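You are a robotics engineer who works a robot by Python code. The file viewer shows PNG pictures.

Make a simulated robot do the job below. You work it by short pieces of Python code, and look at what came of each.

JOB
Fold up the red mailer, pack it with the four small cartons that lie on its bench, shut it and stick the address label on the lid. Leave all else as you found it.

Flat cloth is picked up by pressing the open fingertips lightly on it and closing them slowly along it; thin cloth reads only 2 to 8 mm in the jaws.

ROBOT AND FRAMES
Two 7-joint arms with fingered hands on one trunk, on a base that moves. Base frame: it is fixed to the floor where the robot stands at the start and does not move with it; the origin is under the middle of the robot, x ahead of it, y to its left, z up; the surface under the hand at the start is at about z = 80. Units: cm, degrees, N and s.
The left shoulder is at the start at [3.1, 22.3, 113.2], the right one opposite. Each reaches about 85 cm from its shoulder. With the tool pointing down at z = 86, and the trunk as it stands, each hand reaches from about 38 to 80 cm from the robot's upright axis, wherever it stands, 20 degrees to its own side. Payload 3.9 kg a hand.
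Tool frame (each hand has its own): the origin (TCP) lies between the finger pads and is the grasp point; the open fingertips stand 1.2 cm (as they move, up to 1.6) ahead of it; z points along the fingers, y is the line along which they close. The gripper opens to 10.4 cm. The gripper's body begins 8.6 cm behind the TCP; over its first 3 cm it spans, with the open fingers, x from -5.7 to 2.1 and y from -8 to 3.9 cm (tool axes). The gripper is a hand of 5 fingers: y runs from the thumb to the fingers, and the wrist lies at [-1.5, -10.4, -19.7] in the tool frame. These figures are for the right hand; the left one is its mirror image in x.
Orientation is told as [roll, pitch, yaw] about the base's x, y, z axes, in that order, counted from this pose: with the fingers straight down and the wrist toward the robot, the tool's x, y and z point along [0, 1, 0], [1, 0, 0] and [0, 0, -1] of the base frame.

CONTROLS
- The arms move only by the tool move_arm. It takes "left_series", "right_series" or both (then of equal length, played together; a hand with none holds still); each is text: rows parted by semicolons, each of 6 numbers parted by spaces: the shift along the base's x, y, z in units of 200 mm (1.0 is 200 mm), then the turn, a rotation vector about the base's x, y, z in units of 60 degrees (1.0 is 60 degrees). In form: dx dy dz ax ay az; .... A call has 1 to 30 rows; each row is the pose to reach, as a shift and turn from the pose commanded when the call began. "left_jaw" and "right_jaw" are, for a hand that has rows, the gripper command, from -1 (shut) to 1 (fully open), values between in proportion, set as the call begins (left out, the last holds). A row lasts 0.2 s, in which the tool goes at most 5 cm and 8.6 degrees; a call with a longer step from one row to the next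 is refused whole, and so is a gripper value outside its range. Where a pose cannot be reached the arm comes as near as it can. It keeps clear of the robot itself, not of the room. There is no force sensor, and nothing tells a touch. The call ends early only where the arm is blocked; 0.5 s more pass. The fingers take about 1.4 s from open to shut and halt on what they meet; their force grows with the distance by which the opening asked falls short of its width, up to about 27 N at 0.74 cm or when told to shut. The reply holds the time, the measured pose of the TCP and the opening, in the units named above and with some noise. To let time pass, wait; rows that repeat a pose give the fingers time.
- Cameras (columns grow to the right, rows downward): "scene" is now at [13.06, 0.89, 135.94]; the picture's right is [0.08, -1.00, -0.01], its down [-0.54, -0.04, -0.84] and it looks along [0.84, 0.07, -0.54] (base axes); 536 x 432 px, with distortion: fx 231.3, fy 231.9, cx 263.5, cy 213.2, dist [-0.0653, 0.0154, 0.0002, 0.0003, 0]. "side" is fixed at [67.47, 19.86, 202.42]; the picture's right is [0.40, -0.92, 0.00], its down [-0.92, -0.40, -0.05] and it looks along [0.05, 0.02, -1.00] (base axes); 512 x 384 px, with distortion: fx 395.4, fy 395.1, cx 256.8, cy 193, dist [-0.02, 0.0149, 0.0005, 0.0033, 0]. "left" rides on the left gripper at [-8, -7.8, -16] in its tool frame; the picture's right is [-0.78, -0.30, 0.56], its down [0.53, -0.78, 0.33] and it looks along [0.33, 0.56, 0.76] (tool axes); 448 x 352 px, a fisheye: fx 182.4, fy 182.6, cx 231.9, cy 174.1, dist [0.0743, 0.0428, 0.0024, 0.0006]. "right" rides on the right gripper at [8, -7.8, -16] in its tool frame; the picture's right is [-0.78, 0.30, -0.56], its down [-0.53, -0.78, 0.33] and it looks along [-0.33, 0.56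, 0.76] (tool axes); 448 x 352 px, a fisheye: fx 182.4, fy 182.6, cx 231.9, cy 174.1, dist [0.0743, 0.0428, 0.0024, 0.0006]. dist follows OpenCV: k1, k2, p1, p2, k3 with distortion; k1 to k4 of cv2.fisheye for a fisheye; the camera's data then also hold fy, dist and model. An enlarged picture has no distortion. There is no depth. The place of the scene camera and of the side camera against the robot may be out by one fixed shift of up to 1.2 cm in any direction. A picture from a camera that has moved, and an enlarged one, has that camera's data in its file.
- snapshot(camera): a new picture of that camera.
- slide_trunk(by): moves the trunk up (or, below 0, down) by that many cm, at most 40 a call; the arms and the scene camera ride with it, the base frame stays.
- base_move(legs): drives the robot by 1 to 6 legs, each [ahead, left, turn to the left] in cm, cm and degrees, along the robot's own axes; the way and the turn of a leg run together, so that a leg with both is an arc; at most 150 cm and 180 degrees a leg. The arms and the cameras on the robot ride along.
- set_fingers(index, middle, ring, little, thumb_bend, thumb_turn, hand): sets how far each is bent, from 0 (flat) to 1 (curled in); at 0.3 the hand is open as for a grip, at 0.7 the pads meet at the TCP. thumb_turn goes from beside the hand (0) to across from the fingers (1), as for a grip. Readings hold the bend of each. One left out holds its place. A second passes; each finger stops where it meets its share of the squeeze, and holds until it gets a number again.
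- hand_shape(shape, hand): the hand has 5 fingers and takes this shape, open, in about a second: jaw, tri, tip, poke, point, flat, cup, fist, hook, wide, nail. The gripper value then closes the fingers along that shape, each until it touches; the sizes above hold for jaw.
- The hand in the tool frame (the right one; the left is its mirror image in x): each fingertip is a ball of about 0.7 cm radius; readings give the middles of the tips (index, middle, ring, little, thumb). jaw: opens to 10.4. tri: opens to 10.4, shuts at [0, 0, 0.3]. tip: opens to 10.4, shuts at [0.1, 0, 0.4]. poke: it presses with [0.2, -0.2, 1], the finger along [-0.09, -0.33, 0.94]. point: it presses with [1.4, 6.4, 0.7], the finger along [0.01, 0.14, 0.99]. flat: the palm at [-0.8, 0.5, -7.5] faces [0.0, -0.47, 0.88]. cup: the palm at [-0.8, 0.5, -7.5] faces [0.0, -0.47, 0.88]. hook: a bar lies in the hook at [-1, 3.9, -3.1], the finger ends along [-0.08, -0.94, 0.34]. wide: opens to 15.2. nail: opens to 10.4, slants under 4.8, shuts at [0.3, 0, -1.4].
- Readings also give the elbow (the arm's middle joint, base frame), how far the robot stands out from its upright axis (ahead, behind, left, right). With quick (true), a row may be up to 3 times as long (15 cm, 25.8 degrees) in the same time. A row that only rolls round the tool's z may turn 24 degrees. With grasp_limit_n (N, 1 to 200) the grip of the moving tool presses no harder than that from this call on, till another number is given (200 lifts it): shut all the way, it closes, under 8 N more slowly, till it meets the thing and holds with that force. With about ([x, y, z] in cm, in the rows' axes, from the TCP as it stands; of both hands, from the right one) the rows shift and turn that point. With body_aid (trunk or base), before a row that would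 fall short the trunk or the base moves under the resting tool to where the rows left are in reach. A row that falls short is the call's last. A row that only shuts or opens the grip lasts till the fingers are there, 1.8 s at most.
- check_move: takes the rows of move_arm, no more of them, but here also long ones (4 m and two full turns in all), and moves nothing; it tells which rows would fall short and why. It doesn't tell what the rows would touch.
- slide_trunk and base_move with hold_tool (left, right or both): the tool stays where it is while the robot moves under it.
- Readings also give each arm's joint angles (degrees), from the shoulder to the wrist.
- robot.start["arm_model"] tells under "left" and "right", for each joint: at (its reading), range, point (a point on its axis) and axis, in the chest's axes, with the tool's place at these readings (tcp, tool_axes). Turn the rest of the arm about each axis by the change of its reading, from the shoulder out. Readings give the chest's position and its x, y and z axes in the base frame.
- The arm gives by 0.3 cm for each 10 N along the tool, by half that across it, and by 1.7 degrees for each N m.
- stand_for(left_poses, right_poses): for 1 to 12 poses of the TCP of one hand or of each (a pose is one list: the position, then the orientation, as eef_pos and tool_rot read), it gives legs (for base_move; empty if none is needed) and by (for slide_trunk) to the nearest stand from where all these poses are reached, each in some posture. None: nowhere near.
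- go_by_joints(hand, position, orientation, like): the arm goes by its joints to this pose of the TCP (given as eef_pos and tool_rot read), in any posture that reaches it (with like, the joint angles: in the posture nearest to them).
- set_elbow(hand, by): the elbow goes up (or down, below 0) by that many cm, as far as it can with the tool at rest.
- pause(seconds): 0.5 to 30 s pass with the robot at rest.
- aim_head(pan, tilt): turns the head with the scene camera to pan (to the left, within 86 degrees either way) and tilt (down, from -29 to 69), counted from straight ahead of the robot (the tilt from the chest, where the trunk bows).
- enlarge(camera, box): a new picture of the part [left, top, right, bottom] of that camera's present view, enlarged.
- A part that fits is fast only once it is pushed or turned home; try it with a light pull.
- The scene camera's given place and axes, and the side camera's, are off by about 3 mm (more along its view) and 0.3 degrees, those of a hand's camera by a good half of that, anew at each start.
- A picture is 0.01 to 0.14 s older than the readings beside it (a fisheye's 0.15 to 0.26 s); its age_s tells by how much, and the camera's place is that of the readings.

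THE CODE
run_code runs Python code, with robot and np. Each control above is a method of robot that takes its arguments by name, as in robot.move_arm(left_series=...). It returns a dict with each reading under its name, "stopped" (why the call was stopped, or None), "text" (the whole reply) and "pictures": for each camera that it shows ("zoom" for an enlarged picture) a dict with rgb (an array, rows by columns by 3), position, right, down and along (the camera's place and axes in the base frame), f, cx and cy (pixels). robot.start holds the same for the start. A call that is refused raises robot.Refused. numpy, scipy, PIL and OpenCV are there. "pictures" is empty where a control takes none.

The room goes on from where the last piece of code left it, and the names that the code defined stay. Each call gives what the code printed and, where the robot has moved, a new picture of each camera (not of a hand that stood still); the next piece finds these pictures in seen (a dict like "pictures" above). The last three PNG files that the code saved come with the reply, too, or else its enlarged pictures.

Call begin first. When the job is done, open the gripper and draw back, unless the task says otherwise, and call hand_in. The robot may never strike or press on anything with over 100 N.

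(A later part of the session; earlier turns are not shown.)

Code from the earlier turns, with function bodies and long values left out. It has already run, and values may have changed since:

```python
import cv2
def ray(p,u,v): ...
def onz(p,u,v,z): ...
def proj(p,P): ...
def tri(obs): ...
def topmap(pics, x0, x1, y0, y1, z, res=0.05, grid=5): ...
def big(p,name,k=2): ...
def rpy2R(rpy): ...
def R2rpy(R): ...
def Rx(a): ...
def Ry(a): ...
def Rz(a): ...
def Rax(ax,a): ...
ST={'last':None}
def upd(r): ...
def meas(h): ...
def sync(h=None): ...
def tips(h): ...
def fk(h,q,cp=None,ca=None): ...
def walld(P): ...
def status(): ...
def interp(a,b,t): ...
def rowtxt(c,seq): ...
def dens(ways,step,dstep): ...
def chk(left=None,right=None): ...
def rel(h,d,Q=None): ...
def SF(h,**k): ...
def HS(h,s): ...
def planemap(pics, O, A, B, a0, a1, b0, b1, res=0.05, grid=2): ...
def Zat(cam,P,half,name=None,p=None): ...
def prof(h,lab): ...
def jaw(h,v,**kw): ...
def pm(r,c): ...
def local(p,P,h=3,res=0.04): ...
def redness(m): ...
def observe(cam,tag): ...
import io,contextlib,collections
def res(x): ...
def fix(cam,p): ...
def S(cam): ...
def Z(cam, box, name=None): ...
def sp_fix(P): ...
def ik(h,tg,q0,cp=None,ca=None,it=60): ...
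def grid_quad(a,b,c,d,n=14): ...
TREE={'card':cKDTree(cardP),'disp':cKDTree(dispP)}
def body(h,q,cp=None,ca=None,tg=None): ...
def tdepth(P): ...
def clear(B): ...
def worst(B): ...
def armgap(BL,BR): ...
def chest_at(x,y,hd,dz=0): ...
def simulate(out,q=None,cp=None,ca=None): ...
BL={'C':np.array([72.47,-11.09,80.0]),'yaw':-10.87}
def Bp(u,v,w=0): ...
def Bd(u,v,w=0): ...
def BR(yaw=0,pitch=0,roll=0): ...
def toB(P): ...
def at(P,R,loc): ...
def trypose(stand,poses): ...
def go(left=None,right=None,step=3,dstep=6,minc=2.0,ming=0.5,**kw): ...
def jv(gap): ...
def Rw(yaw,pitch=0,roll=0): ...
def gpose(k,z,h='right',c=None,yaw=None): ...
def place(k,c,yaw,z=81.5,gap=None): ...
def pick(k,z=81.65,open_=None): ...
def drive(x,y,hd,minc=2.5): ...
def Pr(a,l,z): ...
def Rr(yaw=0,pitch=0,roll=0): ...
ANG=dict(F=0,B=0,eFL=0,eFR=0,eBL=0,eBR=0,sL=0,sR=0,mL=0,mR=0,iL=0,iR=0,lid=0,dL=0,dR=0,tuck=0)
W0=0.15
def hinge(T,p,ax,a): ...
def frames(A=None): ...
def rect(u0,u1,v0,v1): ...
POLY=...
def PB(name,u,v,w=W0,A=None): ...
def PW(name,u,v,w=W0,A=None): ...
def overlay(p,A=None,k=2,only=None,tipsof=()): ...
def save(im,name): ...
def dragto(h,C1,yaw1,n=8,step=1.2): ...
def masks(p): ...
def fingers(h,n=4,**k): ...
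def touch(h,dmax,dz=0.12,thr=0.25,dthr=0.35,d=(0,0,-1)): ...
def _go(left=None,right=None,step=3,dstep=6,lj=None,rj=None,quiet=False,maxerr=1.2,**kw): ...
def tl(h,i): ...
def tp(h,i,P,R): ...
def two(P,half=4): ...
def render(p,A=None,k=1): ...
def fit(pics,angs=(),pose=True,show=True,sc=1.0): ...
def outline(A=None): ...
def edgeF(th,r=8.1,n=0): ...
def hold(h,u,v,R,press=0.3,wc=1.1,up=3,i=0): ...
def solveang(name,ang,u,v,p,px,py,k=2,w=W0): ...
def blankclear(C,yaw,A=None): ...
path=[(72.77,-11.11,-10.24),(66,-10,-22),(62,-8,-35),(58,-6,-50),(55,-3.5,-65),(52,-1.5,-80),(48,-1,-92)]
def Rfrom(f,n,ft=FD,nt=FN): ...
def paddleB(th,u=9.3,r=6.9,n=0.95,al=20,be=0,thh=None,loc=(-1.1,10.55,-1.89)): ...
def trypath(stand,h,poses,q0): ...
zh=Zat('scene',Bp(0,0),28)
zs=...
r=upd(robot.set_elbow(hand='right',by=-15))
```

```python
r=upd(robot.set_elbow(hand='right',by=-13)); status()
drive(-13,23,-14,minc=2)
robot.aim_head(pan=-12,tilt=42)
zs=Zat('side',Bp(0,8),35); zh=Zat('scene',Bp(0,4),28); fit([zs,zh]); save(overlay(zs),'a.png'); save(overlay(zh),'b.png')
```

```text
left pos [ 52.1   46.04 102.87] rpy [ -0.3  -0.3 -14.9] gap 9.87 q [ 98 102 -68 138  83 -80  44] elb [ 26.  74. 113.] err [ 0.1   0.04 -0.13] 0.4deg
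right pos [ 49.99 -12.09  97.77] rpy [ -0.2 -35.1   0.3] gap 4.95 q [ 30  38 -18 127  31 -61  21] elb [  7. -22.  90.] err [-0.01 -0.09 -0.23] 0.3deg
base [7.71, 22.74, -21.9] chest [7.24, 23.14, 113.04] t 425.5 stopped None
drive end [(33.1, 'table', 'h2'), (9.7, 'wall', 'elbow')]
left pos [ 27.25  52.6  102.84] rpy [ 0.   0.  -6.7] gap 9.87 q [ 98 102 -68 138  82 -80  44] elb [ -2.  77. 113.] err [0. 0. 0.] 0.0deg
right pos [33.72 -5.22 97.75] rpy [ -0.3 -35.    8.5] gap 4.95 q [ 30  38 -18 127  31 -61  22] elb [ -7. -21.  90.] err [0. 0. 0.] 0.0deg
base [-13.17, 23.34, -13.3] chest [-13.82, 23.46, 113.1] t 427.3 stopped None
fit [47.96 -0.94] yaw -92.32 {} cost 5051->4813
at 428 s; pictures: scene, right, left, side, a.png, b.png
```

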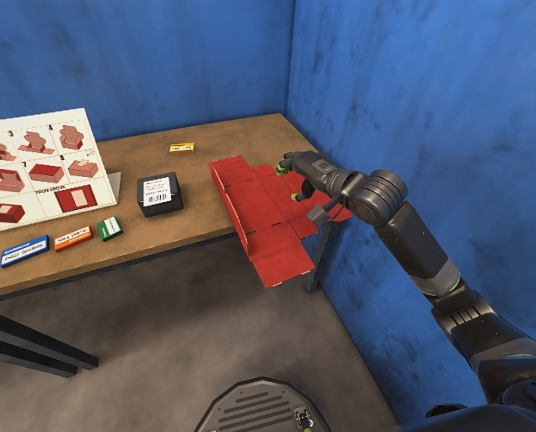

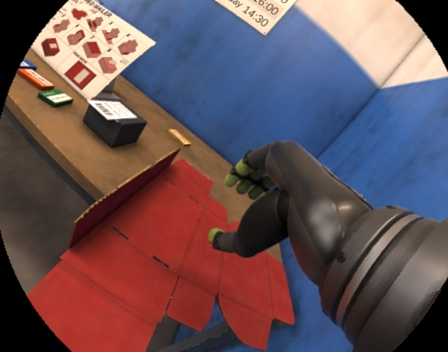

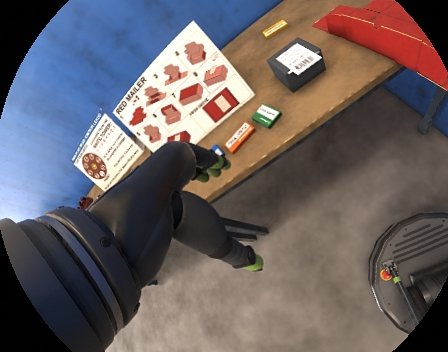

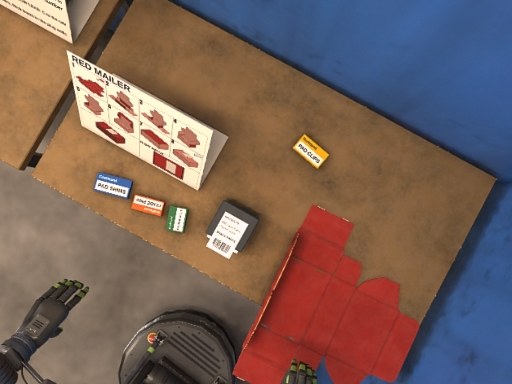

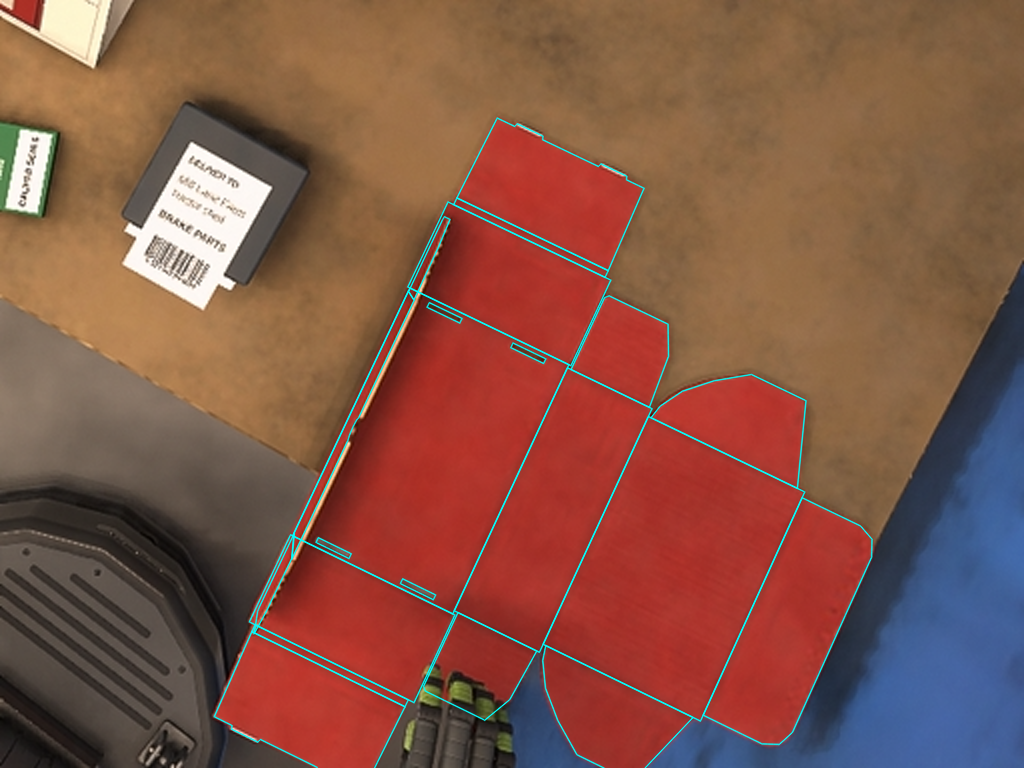

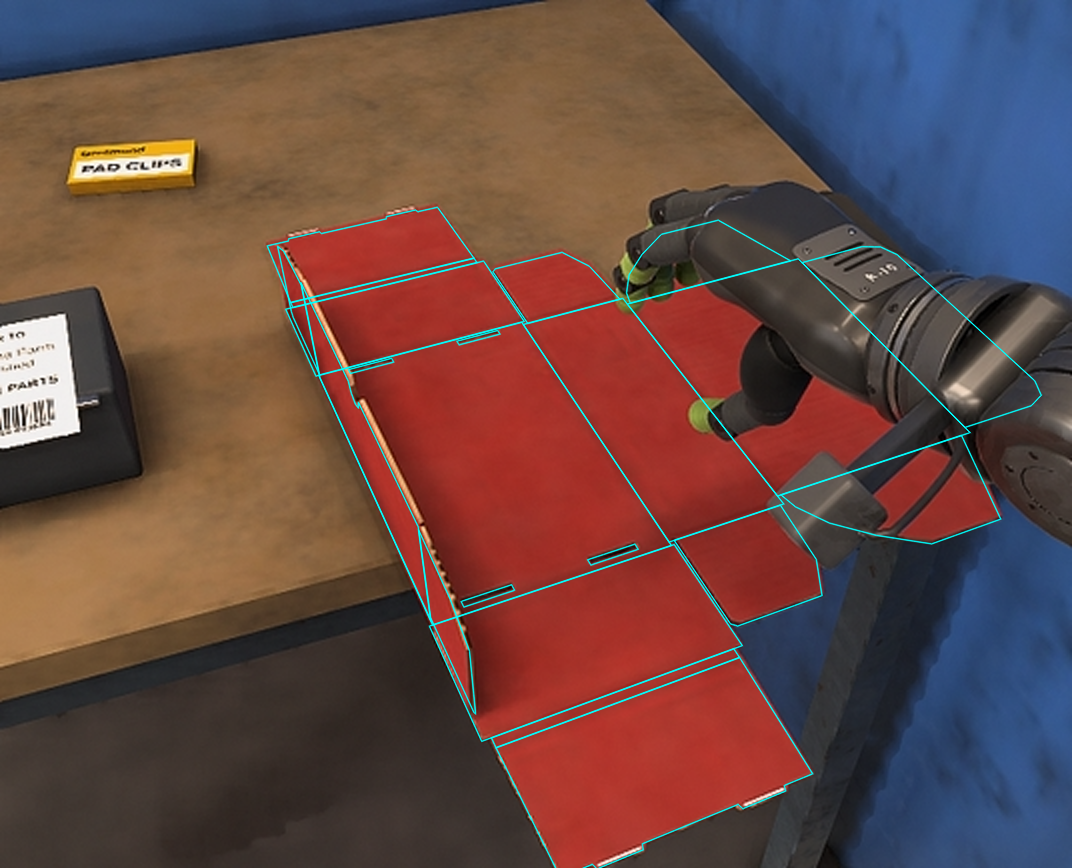

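```python
MCP=np.array([[1.0,2.9,-8.2],[-1.1,3.3,-8.3],[-3.0,2.9,-8.7],[-4.7,2.0,-9.5]])
LEN=np.array([[4.3,2.75,1.8],[4.8,2.9,1.95],[4.5,2.85,1.9],[3.8,2.5,1.8]])
def finger_chain(i,tip):
    m=MCP[i]; L=LEN[i]; d=np.array([tip[1]-m[1],tip[2]-m[2]]); dist=min(np.linalg.norm(d),L.sum()-1e-3)
    bs=np.radians(np.linspace(0,115,116)); a2=bs; a3=bs*1.75
    X=L[0]+L[1]*np.cos(a2)+L[2]*np.cos(a3); Y=L[1]*np.sin(a2)+L[2]*np.sin(a3)
    j=np.argmin(abs(np.hypot(X,Y)-dist)); a=np.arctan2(d[1],d[0])-np.arctan2(Y[j],X[j])
    p1=m[1:]+L[0]*np.array([np.cos(a),np.sin(a)]); p2=p1+L[1]*np.array([np.cos(a+a2[j]),np.sin(a+a2[j])])
    return [m,np.r_[m[0]+(tip[0]-m[0])*0.5,p1],np.r_[m[0]+(tip[0]-m[0])*0.8,p2],np.array(tip)]
THUMB={'jaw':lambda t:[[0.3,-3.0,-10.2],[0.2,-2.4+0.37*t[1]-(0.9 if t[1]>-3 else 0.0)*(t[1]+3)/2.2,-5],[0.1,-1.4+0.7*t[1]-0.5*max(0,t[1]+3)/2.2,-2.0],t],
 'nail':lambda t:[[0.3,-3.0,-10.2],[0.1,-4.2,-5],[0,t[1]-2.3,-2.0],t],
 'poke':lambda t:[[0.3,-3.0,-10.2],[0.3,-4.4,-4.8],[0.8,-2,-2.3],t],
 'point':lambda t:[[0.6,-3.0,-10.2],[1,-2.2,-4.6],[1.5,1.2,-1.9],t],
 'line':lambda t:[np.array([1.2,-3,-10.2])+(np.array(t)-[1.2,-3,-10.2])*k for k in (0,0.5,0.78,1)]}
def hand_spheres(h,T=None,thumb='jaw'):
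    T=np.array(ST['last'][h+'_fingertips'] if T is None else T,float)*[1 if h=='right' else -1,1,1]; Sx=[];N=[]
    def chain(P,rs,nm):
        P=np.array(P,float)
        for k in range(len(P)-1):
            for t in (0,0.33,0.67): Sx.append((*(P[k]+(P[k+1]-P[k])*t),rs[k]+(rs[k+1]-rs[k])*t)); N.append(nm+str(k))
        Sx.append((*P[-1],rs[-1])); N.append(nm+'tip')
    for i,nm in enumerate(['index','middle','ring','little']): chain(finger_chain(i,T[i]),[1.1,0.9,0.8,0.75],nm)
    chain(THUMB[thumb](T[4]),[1.7,1.3,0.95,0.85],'thumb')
    for x in (0.7,-1.7,-4.1):
        for t in (0,0.25,0.5,0.75,1):
            Sx.append((x*(1-0.3*t)-0.5*t,2.0-6.5*t,-8.9-5.2*t,1.6+0.6*t)); N.append('palm')
    for loc,r,nm in [([-1.5,-6,-15.5],3.8,'flange'),([-1.5,-10.4,-19.7],6,'wrist'),([8,-7.8,-16],2.4,'cam'),([4,-8.5,-17.5],1.2,'camarm')]:
        Sx.append((*loc,r)); N.append(nm)
    Sx=np.array(Sx); 
    if h=='left': Sx[:,0]*=-1
    return Sx,N
def polydist(P,poly):
    poly=np.array(poly,float); a=poly; b=np.roll(poly,-1,0); ab=b-a
    t=np.clip(((P[:,None,:2]-a)*ab).sum(-1)/(ab**2).sum(-1),0,1)
    d=np.linalg.norm(P[:,None,:2]-(a+t[...,None]*ab),axis=-1).min(1)
    x,y=P[:,0:1],P[:,1:2]
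    cr=((a[:,1]>y)!=(b[:,1]>y))&(x<(b[:,0]-a[:,0])*(y-a[:,1])/np.where(ab[:,1]==0,1e-9,ab[:,1])+a[:,0])
    d=np.where(cr.sum(1)%2==1,0,d)
    return np.hypot(d,P[:,2]-W0)
def panelclear(hs,pose,A=None,thr=1.0,skip=()):
    Sx,N=hs; P=pose[0]+Sx[:,:3]@pose[1].T; Q=toB(P); T=frames(A); out={}
    keep=np.array([not any(n.startswith(s) for s in skip) for n in N])
    for k,poly in POLY.items():
        L=(Q-T[k][:3,3])@T[k][:3,:3]; d=polydist(L,poly)-Sx[:,3]-0.15; d=np.where(keep,d,99); i=np.argmin(d)
        if d[i]<thr: out[k]=(round(float(d[i]),1),N[i])
    td=tdepth(P); d=np.hypot(np.maximum(-td,0),np.maximum(np.maximum(P[:,2]-80,73-P[:,2]),0))-Sx[:,3]; d=np.where(keep,d,99); i=np.argmin(d)
    if d[i]<thr: out['TABLE']=(round(float(d[i]),1),N[i])
    for k in TREE:
        d=TREE[k].query(P)[0]-Sx[:,3]; i=np.argmin(d)
        if d[i]<thr+1: out[k]=(round(float(d[i]),1),N[i])
    d=walld(P)-Sx[:,3]; i=np.argmin(d)
    if d[i]<thr+1: out['WALL']=(round(float(d[i]),1),N[i])
    return out
def handgap(hsL,pL,hsR,pR):
    A=pL[0]+hsL[0][:,:3]@pL[1].T; B=pR[0]+hsR[0][:,:3]@pR[1].T
    D=np.linalg.norm(A[:,None]-B[None],axis=-1)-hsL[0][:,3,None]-hsR[0][None,:,3]
    i,j=np.unravel_index(np.argmin(D),D.shape); return round(float(D[i,j]),1),hsL[1][i],hsR[1][j]
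def drawhand(im,p,hs,pose,k=2):
    Sx,N=hs; P=pose[0]+Sx[:,:3]@pose[1].T; uv=(proj(p,P)+0.5)*k-0.5; d=(P-p['position'])@p['along']
    for (u,v),r,dd in zip(uv,Sx[:,3],d):
        if dd>2 and abs(u)<5000 and abs(v)<5000: cv2.circle(im,(int(u),int(v)),int(r/dd*p['f']*k),(255,255,0),1,cv2.LINE_AA)
    return im
ANG['F']=92
HS('right','flat'); fingers('right',thumb_turn=0,thumb_bend=0.3); T=fingers('right',index=0.13,middle=0,ring=0,little=0)
HS('left','poke'); upd(robot.pause(seconds=1))
hsR=hand_spheres('right',thumb='line'); hsL=hand_spheres('left',thumb='poke')
z=Zat('scene',meas('right')[0],16); save(drawhand(overlay(z,only=['x']),z,hsR,meas('right')),'a.png')
def padB(th,u=9.3,r=6.9,n=0.95,al=15,thh=None):
    t=np.radians(th); P=Bp(u,7.65+r*np.cos(t)+n*np.sin(t),0.15+r*np.sin(t)-n*np.cos(t)); N=Bd(0,-np.sin(t),np.cos(t))
    thh=55+(135-55)*th/131 if thh is None else thh
    t=np.radians(thh); Nh=Bd(0,-np.sin(t),np.cos(t)); U=Bd(1,0,0); a=np.radians(al)
    return at(P,Rfrom(-U*np.cos(a)+N*np.sin(a),Nh),tl('right',0))
PL=tp('left',0,Bp(1,-1,1.1),BR(50,-5))
for th in (-15,0,20,40,60,80,90,110,131):
    A={'B':max(th,0)}
    print(th,panelclear(hsR,padB(th),A),'| L',panelclear(hsL,PL,A,skip=('index',)),handgap(hsL,PL,hsR,padB(th)))
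trypath((-13.2,23.3,-13.3),'right',[padB(t) for t in (-15,0,30,60,90,110,131)],ST['last']['right_joint angles'])
```

```text
right bend [0.0, 0.0, 0.0, 0.0, 0.29, 0.01] tips [[1.21, 9.56, -2.38], [-1.06, 10.57, -1.85], [-3.26, 9.79, -2.37], [-5.55, 7.57, -3.64], [10.8, -2.8, -8.05]]
right bend [0.13, 0.0, 0.0, 0.0, 0.29, 0.01] tips [[0.89, 8.2, -1.02], [-1.06, 10.57, -1.85], [-3.26, 9.79, -2.37], [-5.55, 7.57, -3.64], [10.8, -2.8, -8.05]]
-15 {'TABLE': (0.0, 'middletip')} | L {} (15.8, 'indextip', 'ringtip')
0 {'B': (0.0, 'indextip'), 'lid': (0.6, 'indextip'), 'eBR': (0.8, 'index2'), 'dR': (0.9, 'index2'), 'TABLE': (-0.0, 'middletip')} | L {} (16.1, 'indextip', 'ringtip')
20 {'B': (0.0, 'indextip'), 'lid': (0.6, 'indextip'), 'eBR': (0.8, 'index2'), 'dR': (1.0, 'index2'), 'TABLE': (-0.1, 'middletip')} | L {} (15.7, 'index1', 'indextip')
40 {'B': (0.1, 'indextip'), 'lid': (0.6, 'indextip'), 'eBR': (0.9, 'index2'), 'TABLE': (0.5, 'ringtip')} | L {} (14.6, 'index0', 'indextip')
60 {'B': (0.0, 'indextip'), 'lid': (0.6, 'indextip'), 'eBR': (0.9, 'index2')} | L {} (13.1, 'index0', 'indextip')
80 {'B': (0.0, 'indextip'), 'lid': (0.6, 'indextip'), 'eBR': (0.9, 'index2')} | L {} (11.1, 'cam', 'thumbtip')
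90 {'B': (0.0, 'indextip'), 'lid': (0.6, 'indextip'), 'eBR': (0.9, 'index2')} | L {} (9.5, 'cam', 'thumbtip')
110 {'B': (0.0, 'indextip'), 'lid': (0.6, 'indextip'), 'eBR': (1.0, 'index2')} | L {'lid': (0.8, 'cam'), 'dR': (-0.1, 'cam')} (7.2, 'cam', 'thumbtip')
131 {'B': (0.1, 'indextip'), 'lid': (0.6, 'indextip'), 'eBR': (1.0, 'index2')} | L {'lid': (-3.4, 'flange'), 'tuck': (-5.8, 'wrist'), 'dR': (-1.5, 'wrist')} (6.6, 'cam', 'thumbtip')
(-13.2, 23.3, -13.3)
   e0.0 [  8  -2  14  66 143 -52 -14] (8.5, 'table', 'h2') elb [-11.   0.  81.] wr [ 14. -12.  68.]
   e0.0 [  8   2  12  68 139 -52 -16] (8.5, 'table', 'h2') elb [-12.  -2.  81.] wr [ 13. -14.  69.]
   e0.0 [  6  10   9  77 131 -48 -17] (8.4, 'table', 'h2') elb [-14.  -6.  81.] wr [ 13. -18.  74.]
   e0.0 [  5  19   3  88 120 -40 -14] (8.6, 'table', 'h2') elb [-16. -10.  82.] wr [ 13. -19.  80.]
   e0.0 [  4  31  -8 100 102 -26  -2] (9.7, 'table', 'h2') elb [-17. -16.  85.] wr [ 13. -17.  85.]
   e0.0 [  7  38 -18 106  73 -20  24] (10.4, 'table', 'h2') elb [-17. -19.  87.] wr [ 13. -15.  88.]
   e0.0 [  6  31 -15 112  45 -32  34] (10.8, 'table', 'h2') elb [-16. -16.  85.] wr [ 13. -11.  90.]
at 437 s; pictures: scene, right, left, side, a.png
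```

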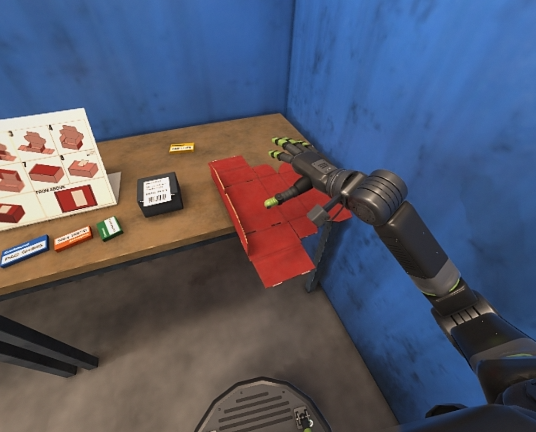

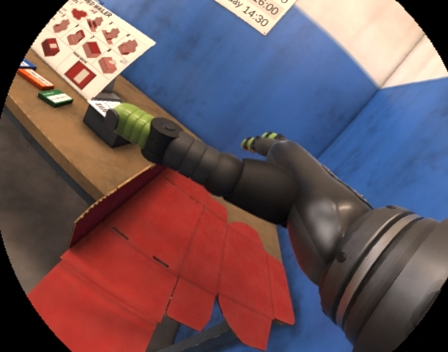

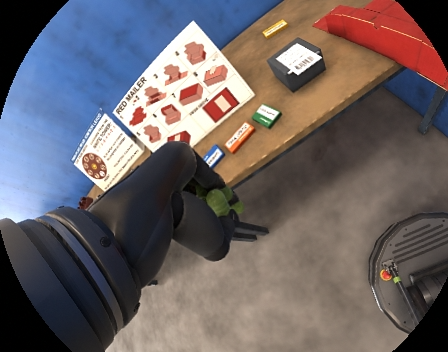

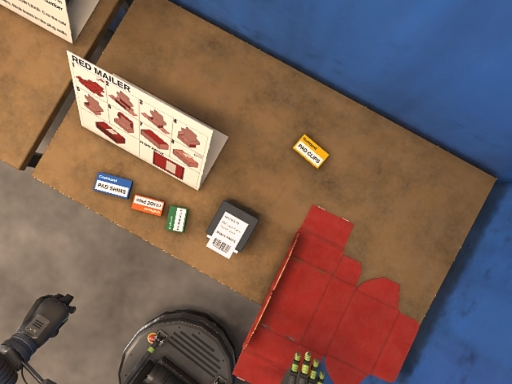

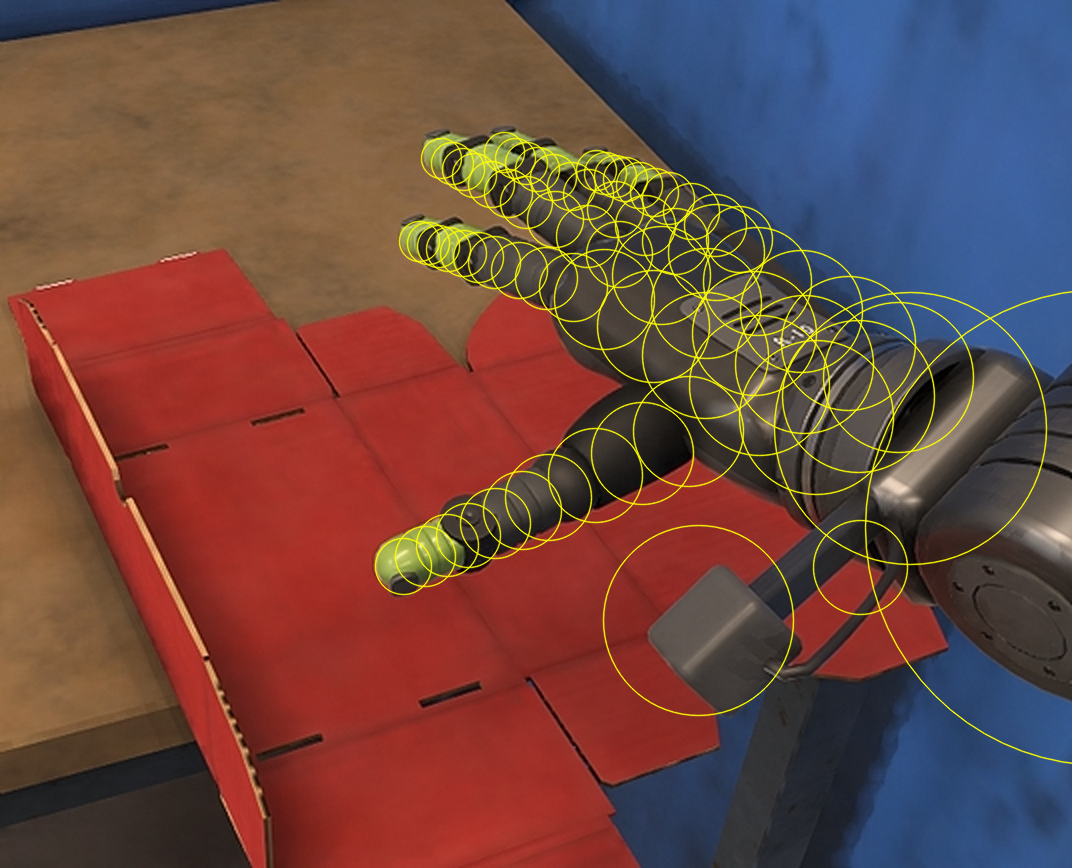

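```python
def pathclear(h,hs,ways,A=None,thr=1.0,skip=()):
    out=dens({h:ways},1.0,4)[h]; W={}
    for i,ps in enumerate(out):
        for k,v in panelclear(hs,ps,A,thr,skip).items():
            if k not in W or v[0]<W[k][0]: W[k]=v+(i,len(out))
    return W
def sh(ps,u=0,v=0,w=0): return (ps[0]+Bd(u,v,w),ps[1])
RL=BR(50,-5)
wl=[([40,25,100],Rw(-30)),tp('left',0,Bp(3,-0.3,12),RL),tp('left',0,Bp(3,-0.3,4),RL)]
wr=[sh(padB(100),13,2,4),sh(padB(60),13,3,0),sh(padB(0),13,0,-2),sh(padB(0,u=10.6),0,0,-1.2)]
print(pathclear('right',hsR,wr,thr=2)); print(pathclear('left',hsL,wl,thr=2))
print(simulate(dens({'right':wr},2,5))[1:])
```

```text
{'eBR': (1.3, 'indextip', 46, 48), 'B': (1.2, 'indextip', 47, 48), 'lid': (1.6, 'indextip', 47, 48), 'dR': (1.7, 'indextip', 47, 48), 'TABLE': (1.3, 'middletip', 47, 48)}
{}
({'right': (9.8, 'table', 'h2')}, {'right': 0}, (41.5, 'cam', 'cam'))
at 437 s; pictures: none, as the robot has not moved
```

```python
go(left=wl,quiet=True)
hold('left',3,-0.3,RL,press=0.35)
go(right=wr[:3],step=2.5,quiet=True)
go(right=wr[3],step=1.5); print(toB(tips('right')))
zh=Zat('scene',Bp(6,8),20); save(overlay(zh,tipsof=['right']),'a.png')
```

```text
hold left [ 3.26 -0.12  1.01] err [-0.11 -0.11  0.25]
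plan {'right': (9.8, 'table', 'h2')} {'right': 0} (21.7, 'cam', 'h2') {'right': array([  7,   3,  12,  68, 141, -53, -17])}
left pos [44.8  -0.46 81.55] rpy [  0.1  -5.2 -42.4] gap 0.01 q [ 78   4 -87  62  49 -49  41] elb [ 26.  37. 103.] err [-0.29 -0.16  0.56] 0.2deg
right pos [30.88 -9.11 79.26] rpy [126.1   9.3 -35.7] gap 14.92 q [  6   2  13  68 140 -54 -16] elb [-12.  -1.  80.] err [-0.1   0.1   0.07] 0.3deg
base [-13.21, 23.34, -13.3] chest [-13.98, 23.44, 113.19] t 452.4 stopped None
  clearance right (10.0, 'table', 'h2')
[[10.7  14.45 -1.95]
 [ 8.76 15.15 -4.37]
 [ 9.2  13.81 -6.3 ]
 [11.21 12.11 -8.51]
 [25.58 18.44  3.64]]
at 452 s; pictures: scene, right, left, side, a.png
```

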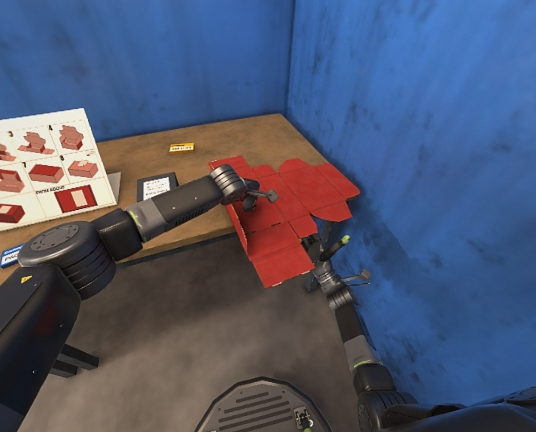

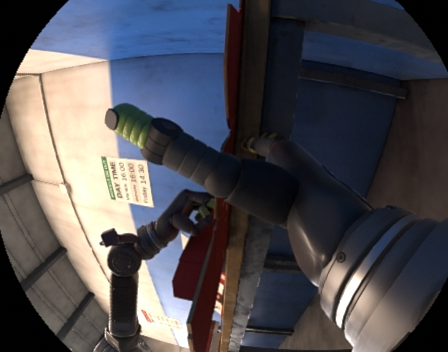

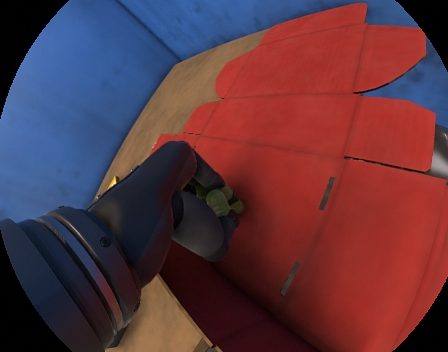

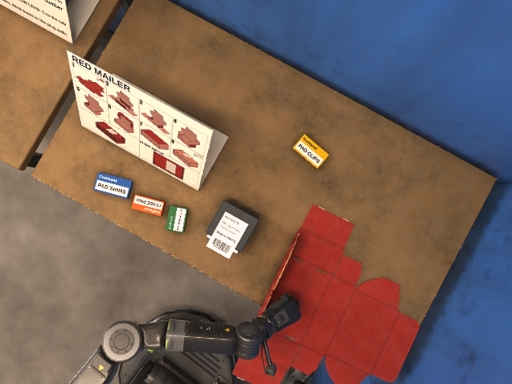

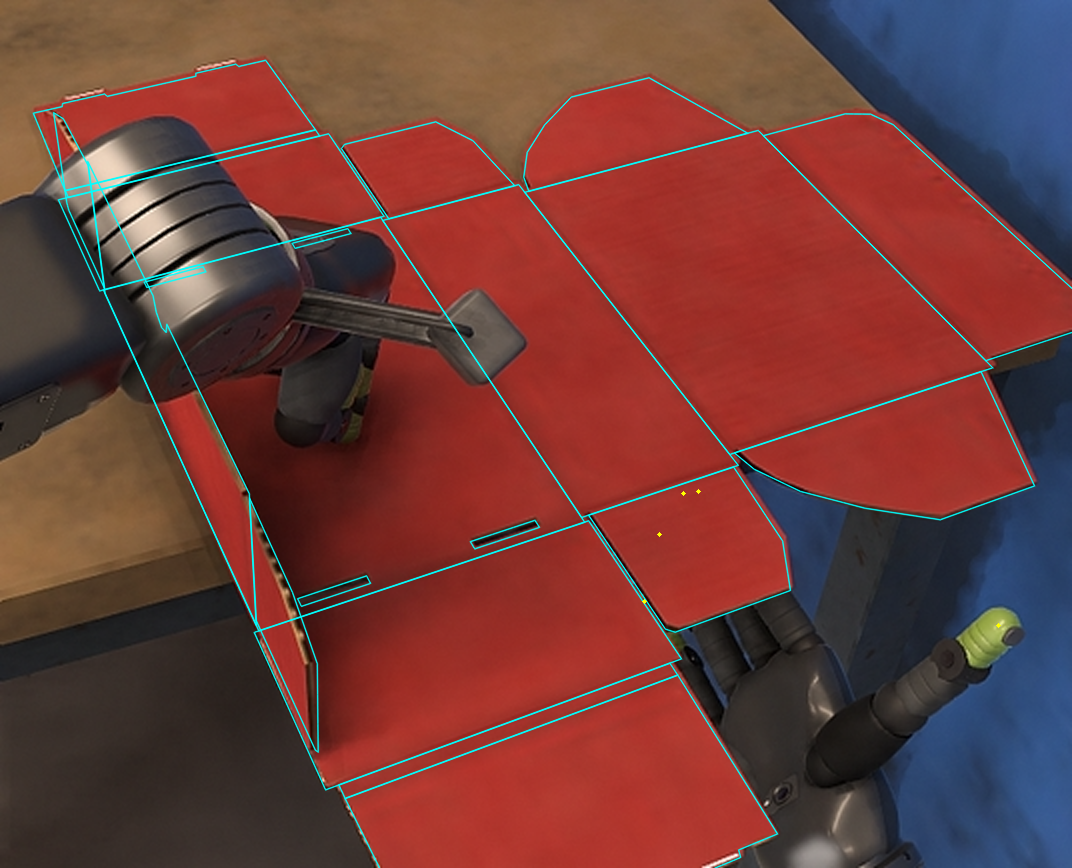

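```python
go(right=[padB(t,u=10.5) for t in range(0,46,5)],step=0.7,dstep=4); print(toB(tips('right')),ST['last']['right_fingertips'][0])
zs=Zat('side',Bp(0,8),35); zh=Zat('scene',Bp(0,8,5),26); ANG['B']=42; fit([zs,zh],['B','lid']); save(overlay(zh,tipsof=['right']),'a.png'); save(overlay(zs),'b.png')
```

```text
plan {'right': (9.6, 'table', 'h2')} {'right': 0} (17.1, 'cam', 'h2') {'right': array([  4,  14,   7,  85, 125, -44, -15])}
left pos [45.07 -0.37 81.99] rpy [  0.1  -5.6 -42.3] gap 0.01 q [ 79   4 -87  62  49 -49  41] elb [ 26.  37. 104.] err [-0.02 -0.07  1.  ] 0.6deg
right pos [30.32 -8.47 82.98] rpy [101.5  -3.4 -33. ] gap 14.79 q [  3  14   6  86 126 -43 -14] elb [-17.  -8.  81.] err [-0.39 -0.13 -0.08] 1.1deg
base [-13.21, 23.34, -13.3] chest [-13.96, 23.38, 113.19] t 455.2 stopped None
  clearance right (10.1, 'table', 'h2')
[[10.91 13.64  4.42]
 [ 8.99 15.05  2.2 ]
 [ 9.58 14.78 -0.1 ]
 [11.76 14.4  -2.72]
 [25.3  15.18 11.78]] [1.2, 8.33, -1.16]
fit [47.85 -1.7 ] yaw -93.02 {'B': 37.8, 'lid': -5.8} cost 16810->6900
at 455 s; pictures: scene, right, left, side, a.png, b.png
```

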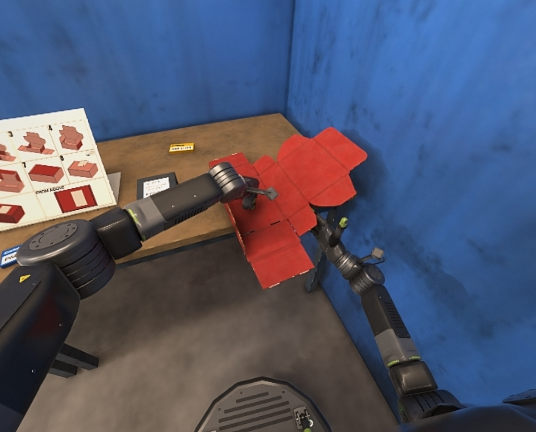

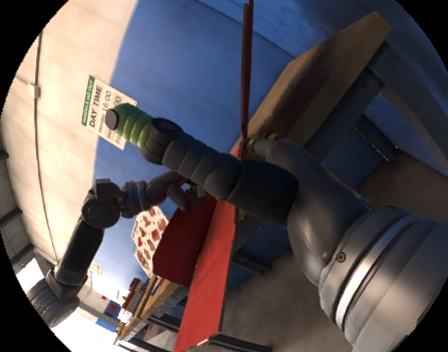

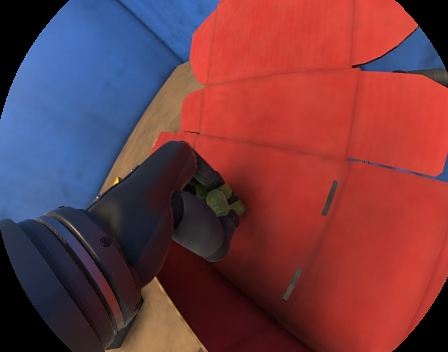

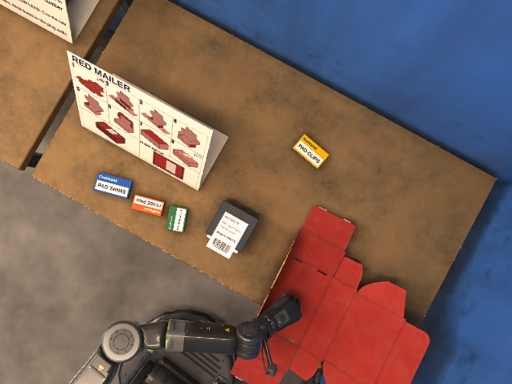

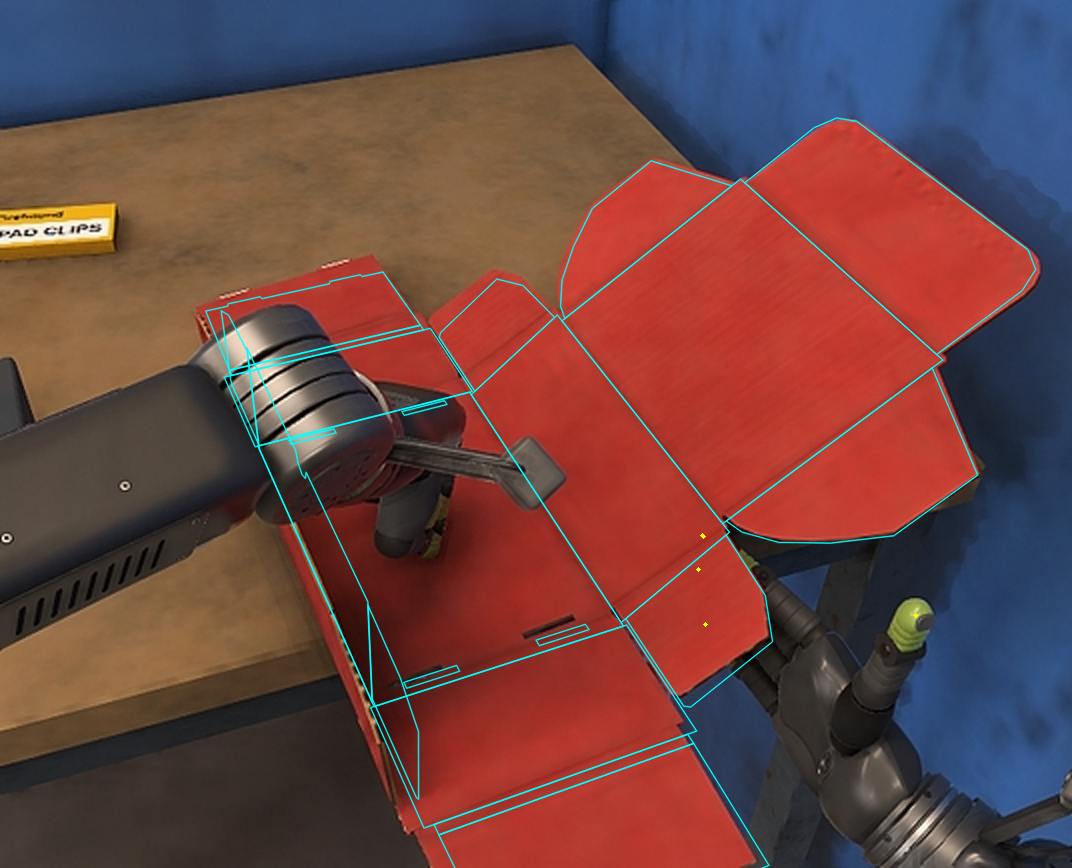

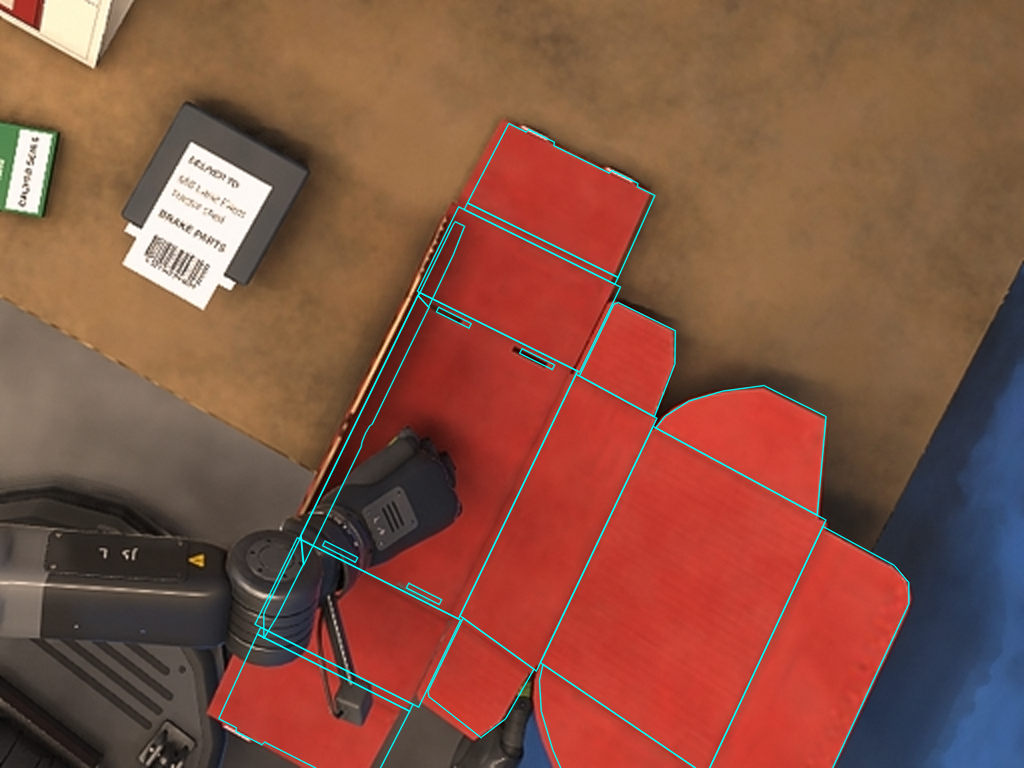

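```python
BL['C']=np.array([47.96,-0.94,80.]); BL['yaw']=-92.3; ANG['lid']=0
go(right=[padB(t,u=10.3,r=r) for t,r in zip((50,55,60,65),(6.6,6.3,6.1,6.0))],step=0.7,dstep=4)
go(right=[padB(t,u=10.2,r=6.0) for t in (70,75,80,85,90)],step=0.7,dstep=4); print(toB(tips('right')),ST['last']['right_fingertips'][0])
zs=Zat('side',Bp(0,4),35); zh=Zat('scene',Bp(0,4,10),28); ANG['B']=85; fit([zs,zh],['B','lid']); save(overlay(zh,tipsof=['right']),'a.png'); save(overlay(zs),'b.png')
```

```text
plan {'right': (9.5, 'table', 'h2')} {'right': 0} (15.6, 'cam', 'h2') {'right': array([  3,  19,   2,  91, 118, -39, -14])}
left pos [45.04 -0.35 81.67] rpy [  0.1  -5.1 -42.3] gap 0.01 q [ 79   4 -87  62  49 -50  40] elb [ 26.  37. 104.] err [-0.05 -0.05  0.68] 0.1deg
right pos [30.81 -6.72 82.76] rpy [ 90.   -8.4 -31.2] gap 14.46 q [  2  20   2  92 118 -37 -14] elb [-17. -10.  82.] err [-0.02 -0.17  0.06] 1.3deg
base [-13.21, 23.34, -13.3] chest [-13.9, 23.34, 113.02] t 456.7 stopped None
  clearance right (9.9, 'table', 'h2')
plan {'right': (9.3, 'table', 'h2')} {'right': 0} (13.0, 'cam', 'h2') {'right': array([  4,  30,  -7,  99, 104, -28,  -5])}
left pos [44.98 -0.37 81.47] rpy [  0.2  -5.1 -42.3] gap 0.01 q [ 78   4 -87  62  49 -49  41] elb [ 26.  37. 104.] err [-0.11 -0.07  0.48] 0.2deg
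right pos [30.73 -5.69 82.88] rpy [ 74.5 -12.9 -26.9] gap 14.76 q [  3  30  -7 100 104 -28  -4] elb [-18. -16.  84.] err [-0.29 -0.16  0.13] 0.7deg
base [-13.21, 23.34, -13.3] chest [-13.9, 23.35, 113.07] t 458.3 stopped None
  clearance right (10.2, 'table', 'h2')
[[10.45  9.04  5.79]
 [ 8.41 11.65  4.73]
 [ 9.15 12.51  2.62]
 [11.51 13.45  0.31]
 [24.08  7.56 14.5 ]] [0.98, 7.94, -0.83]
fit [47.99 -0.16] yaw -98.56 {'B': 57.8, 'lid': -2.1} cost 48962->5459
at 459 s; pictures: scene, right, left, side, a.png, b.png
```

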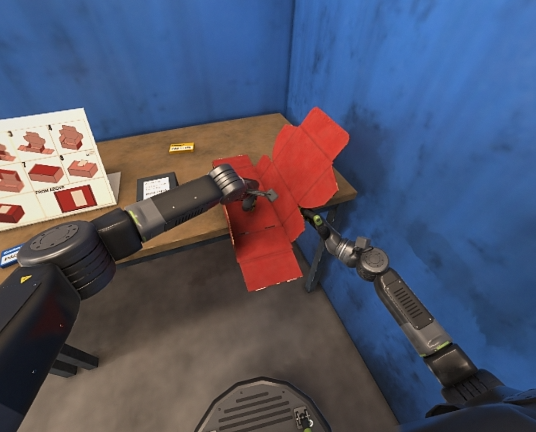

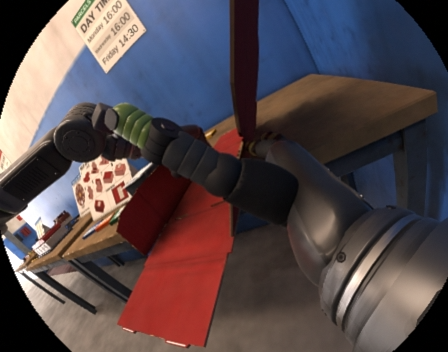

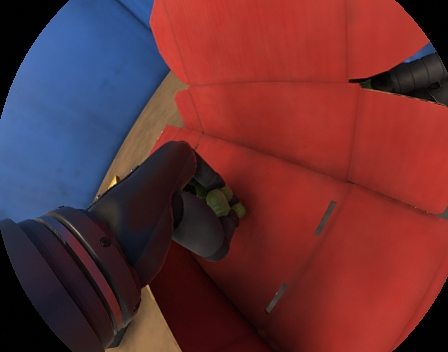

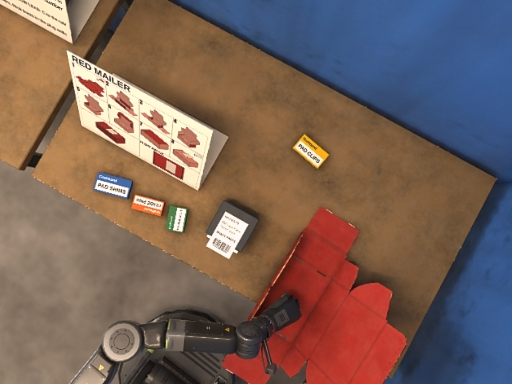

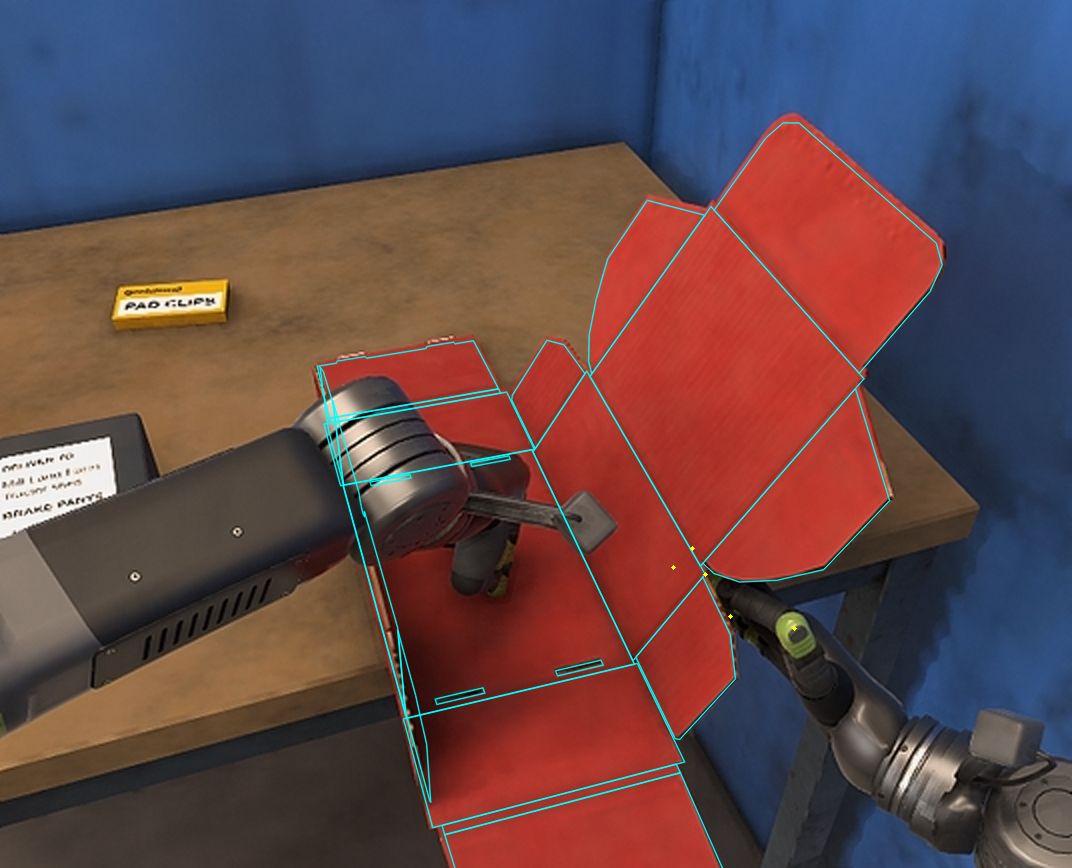

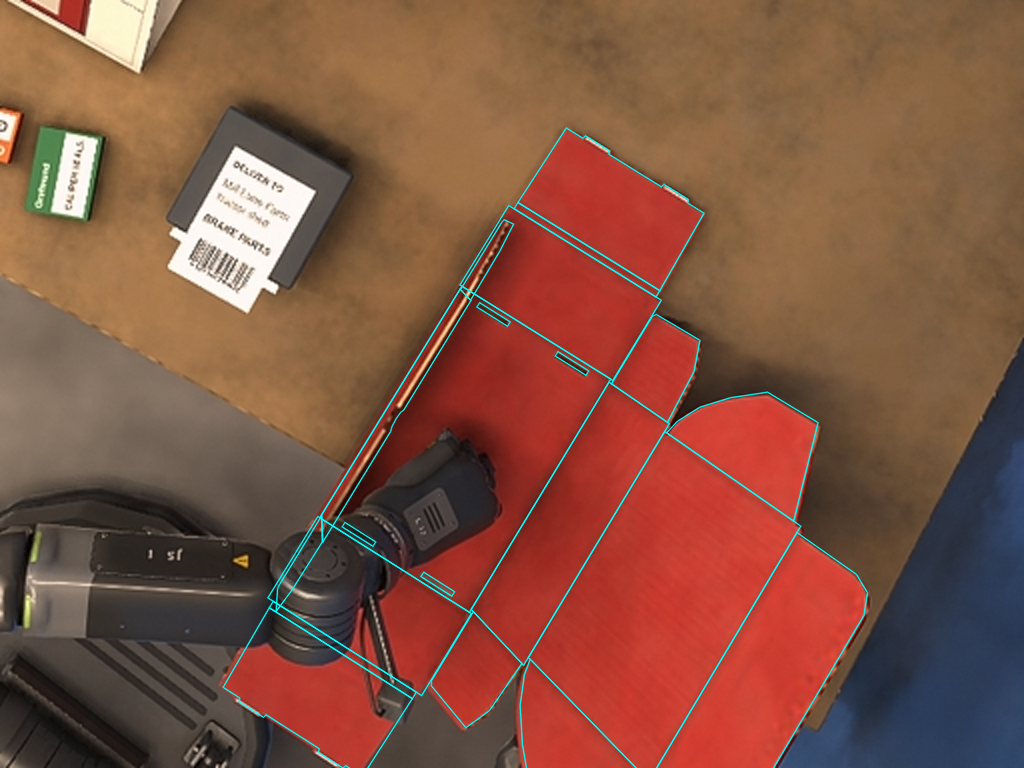

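```python
print(toB(tips('right')),toB(tips('left'))[0])
go(right=[padB(t,u=10.5,r=r) for t,r in zip((55,45,35,25,15,8),(6.3,6.5,6.7,6.9,6.9,6.9))],step=0.7,dstep=4)
zs=Zat('side',Bp(0,4),35); zh=Zat('scene',Bp(0,8,4),28); ANG['B']=20; fit([zs,zh],['B','lid']); save(overlay(zh,tipsof=['right']),'a.png')
print(toB(tips('right')),toB(tips('left'))[0]); print('table depth at u=6:',tdepth(np.array([Bp(6,v) for v in (-7.6,0,7.6,14)])))
```

```text
[[ 9.31 10.9   5.79]
 [ 7.   13.28  4.73]
 [ 7.64 14.21  2.62]
 [ 9.88 15.4   0.31]
 [23.02 10.92 14.5 ]] [3.71 0.6  1.44]
plan {'right': (10.1, 'table', 'h2')} {'right': 0} (13.3, 'cam', 'h2') {'right': array([  1,  -2,  12,  79, 137, -46, -21])}
left pos [44.98 -0.27 81.11] rpy [  0.2  -5.1 -42.3] gap 0.01 q [ 78   4 -87  62  48 -49  41] elb [ 26.  37. 104.] err [-0.11  0.03  0.12] 0.2deg
right pos [30.22 -6.82 80.71] rpy [121.8   6.4 -41.9] gap 12.24 q [  1  -2  12  79 139 -46 -23] elb [-15.   1.  80.] err [-0.11  0.03  0.04] 0.3deg
base [-13.21, 23.34, -13.3] chest [-13.89, 23.39, 113.16] t 462.4 stopped None
  clearance right (11.3, 'table', 'h2')
fit [47.6  -0.12] yaw -102.64 {'B': 26.6, 'lid': 1.8} cost 14708->4529
[[10.42 18.5   2.39]
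 [ 7.01 16.26 -2.33]
 [ 7.54 15.14 -4.38]
 [ 9.66 13.81 -6.73]
 [23.57 20.19  5.93]] [3.27 0.69 1.11]
table depth at u=6: [ 0.45 -0.53 -1.5  -2.32]
at 462 s; pictures: scene, right, side, a.png
```

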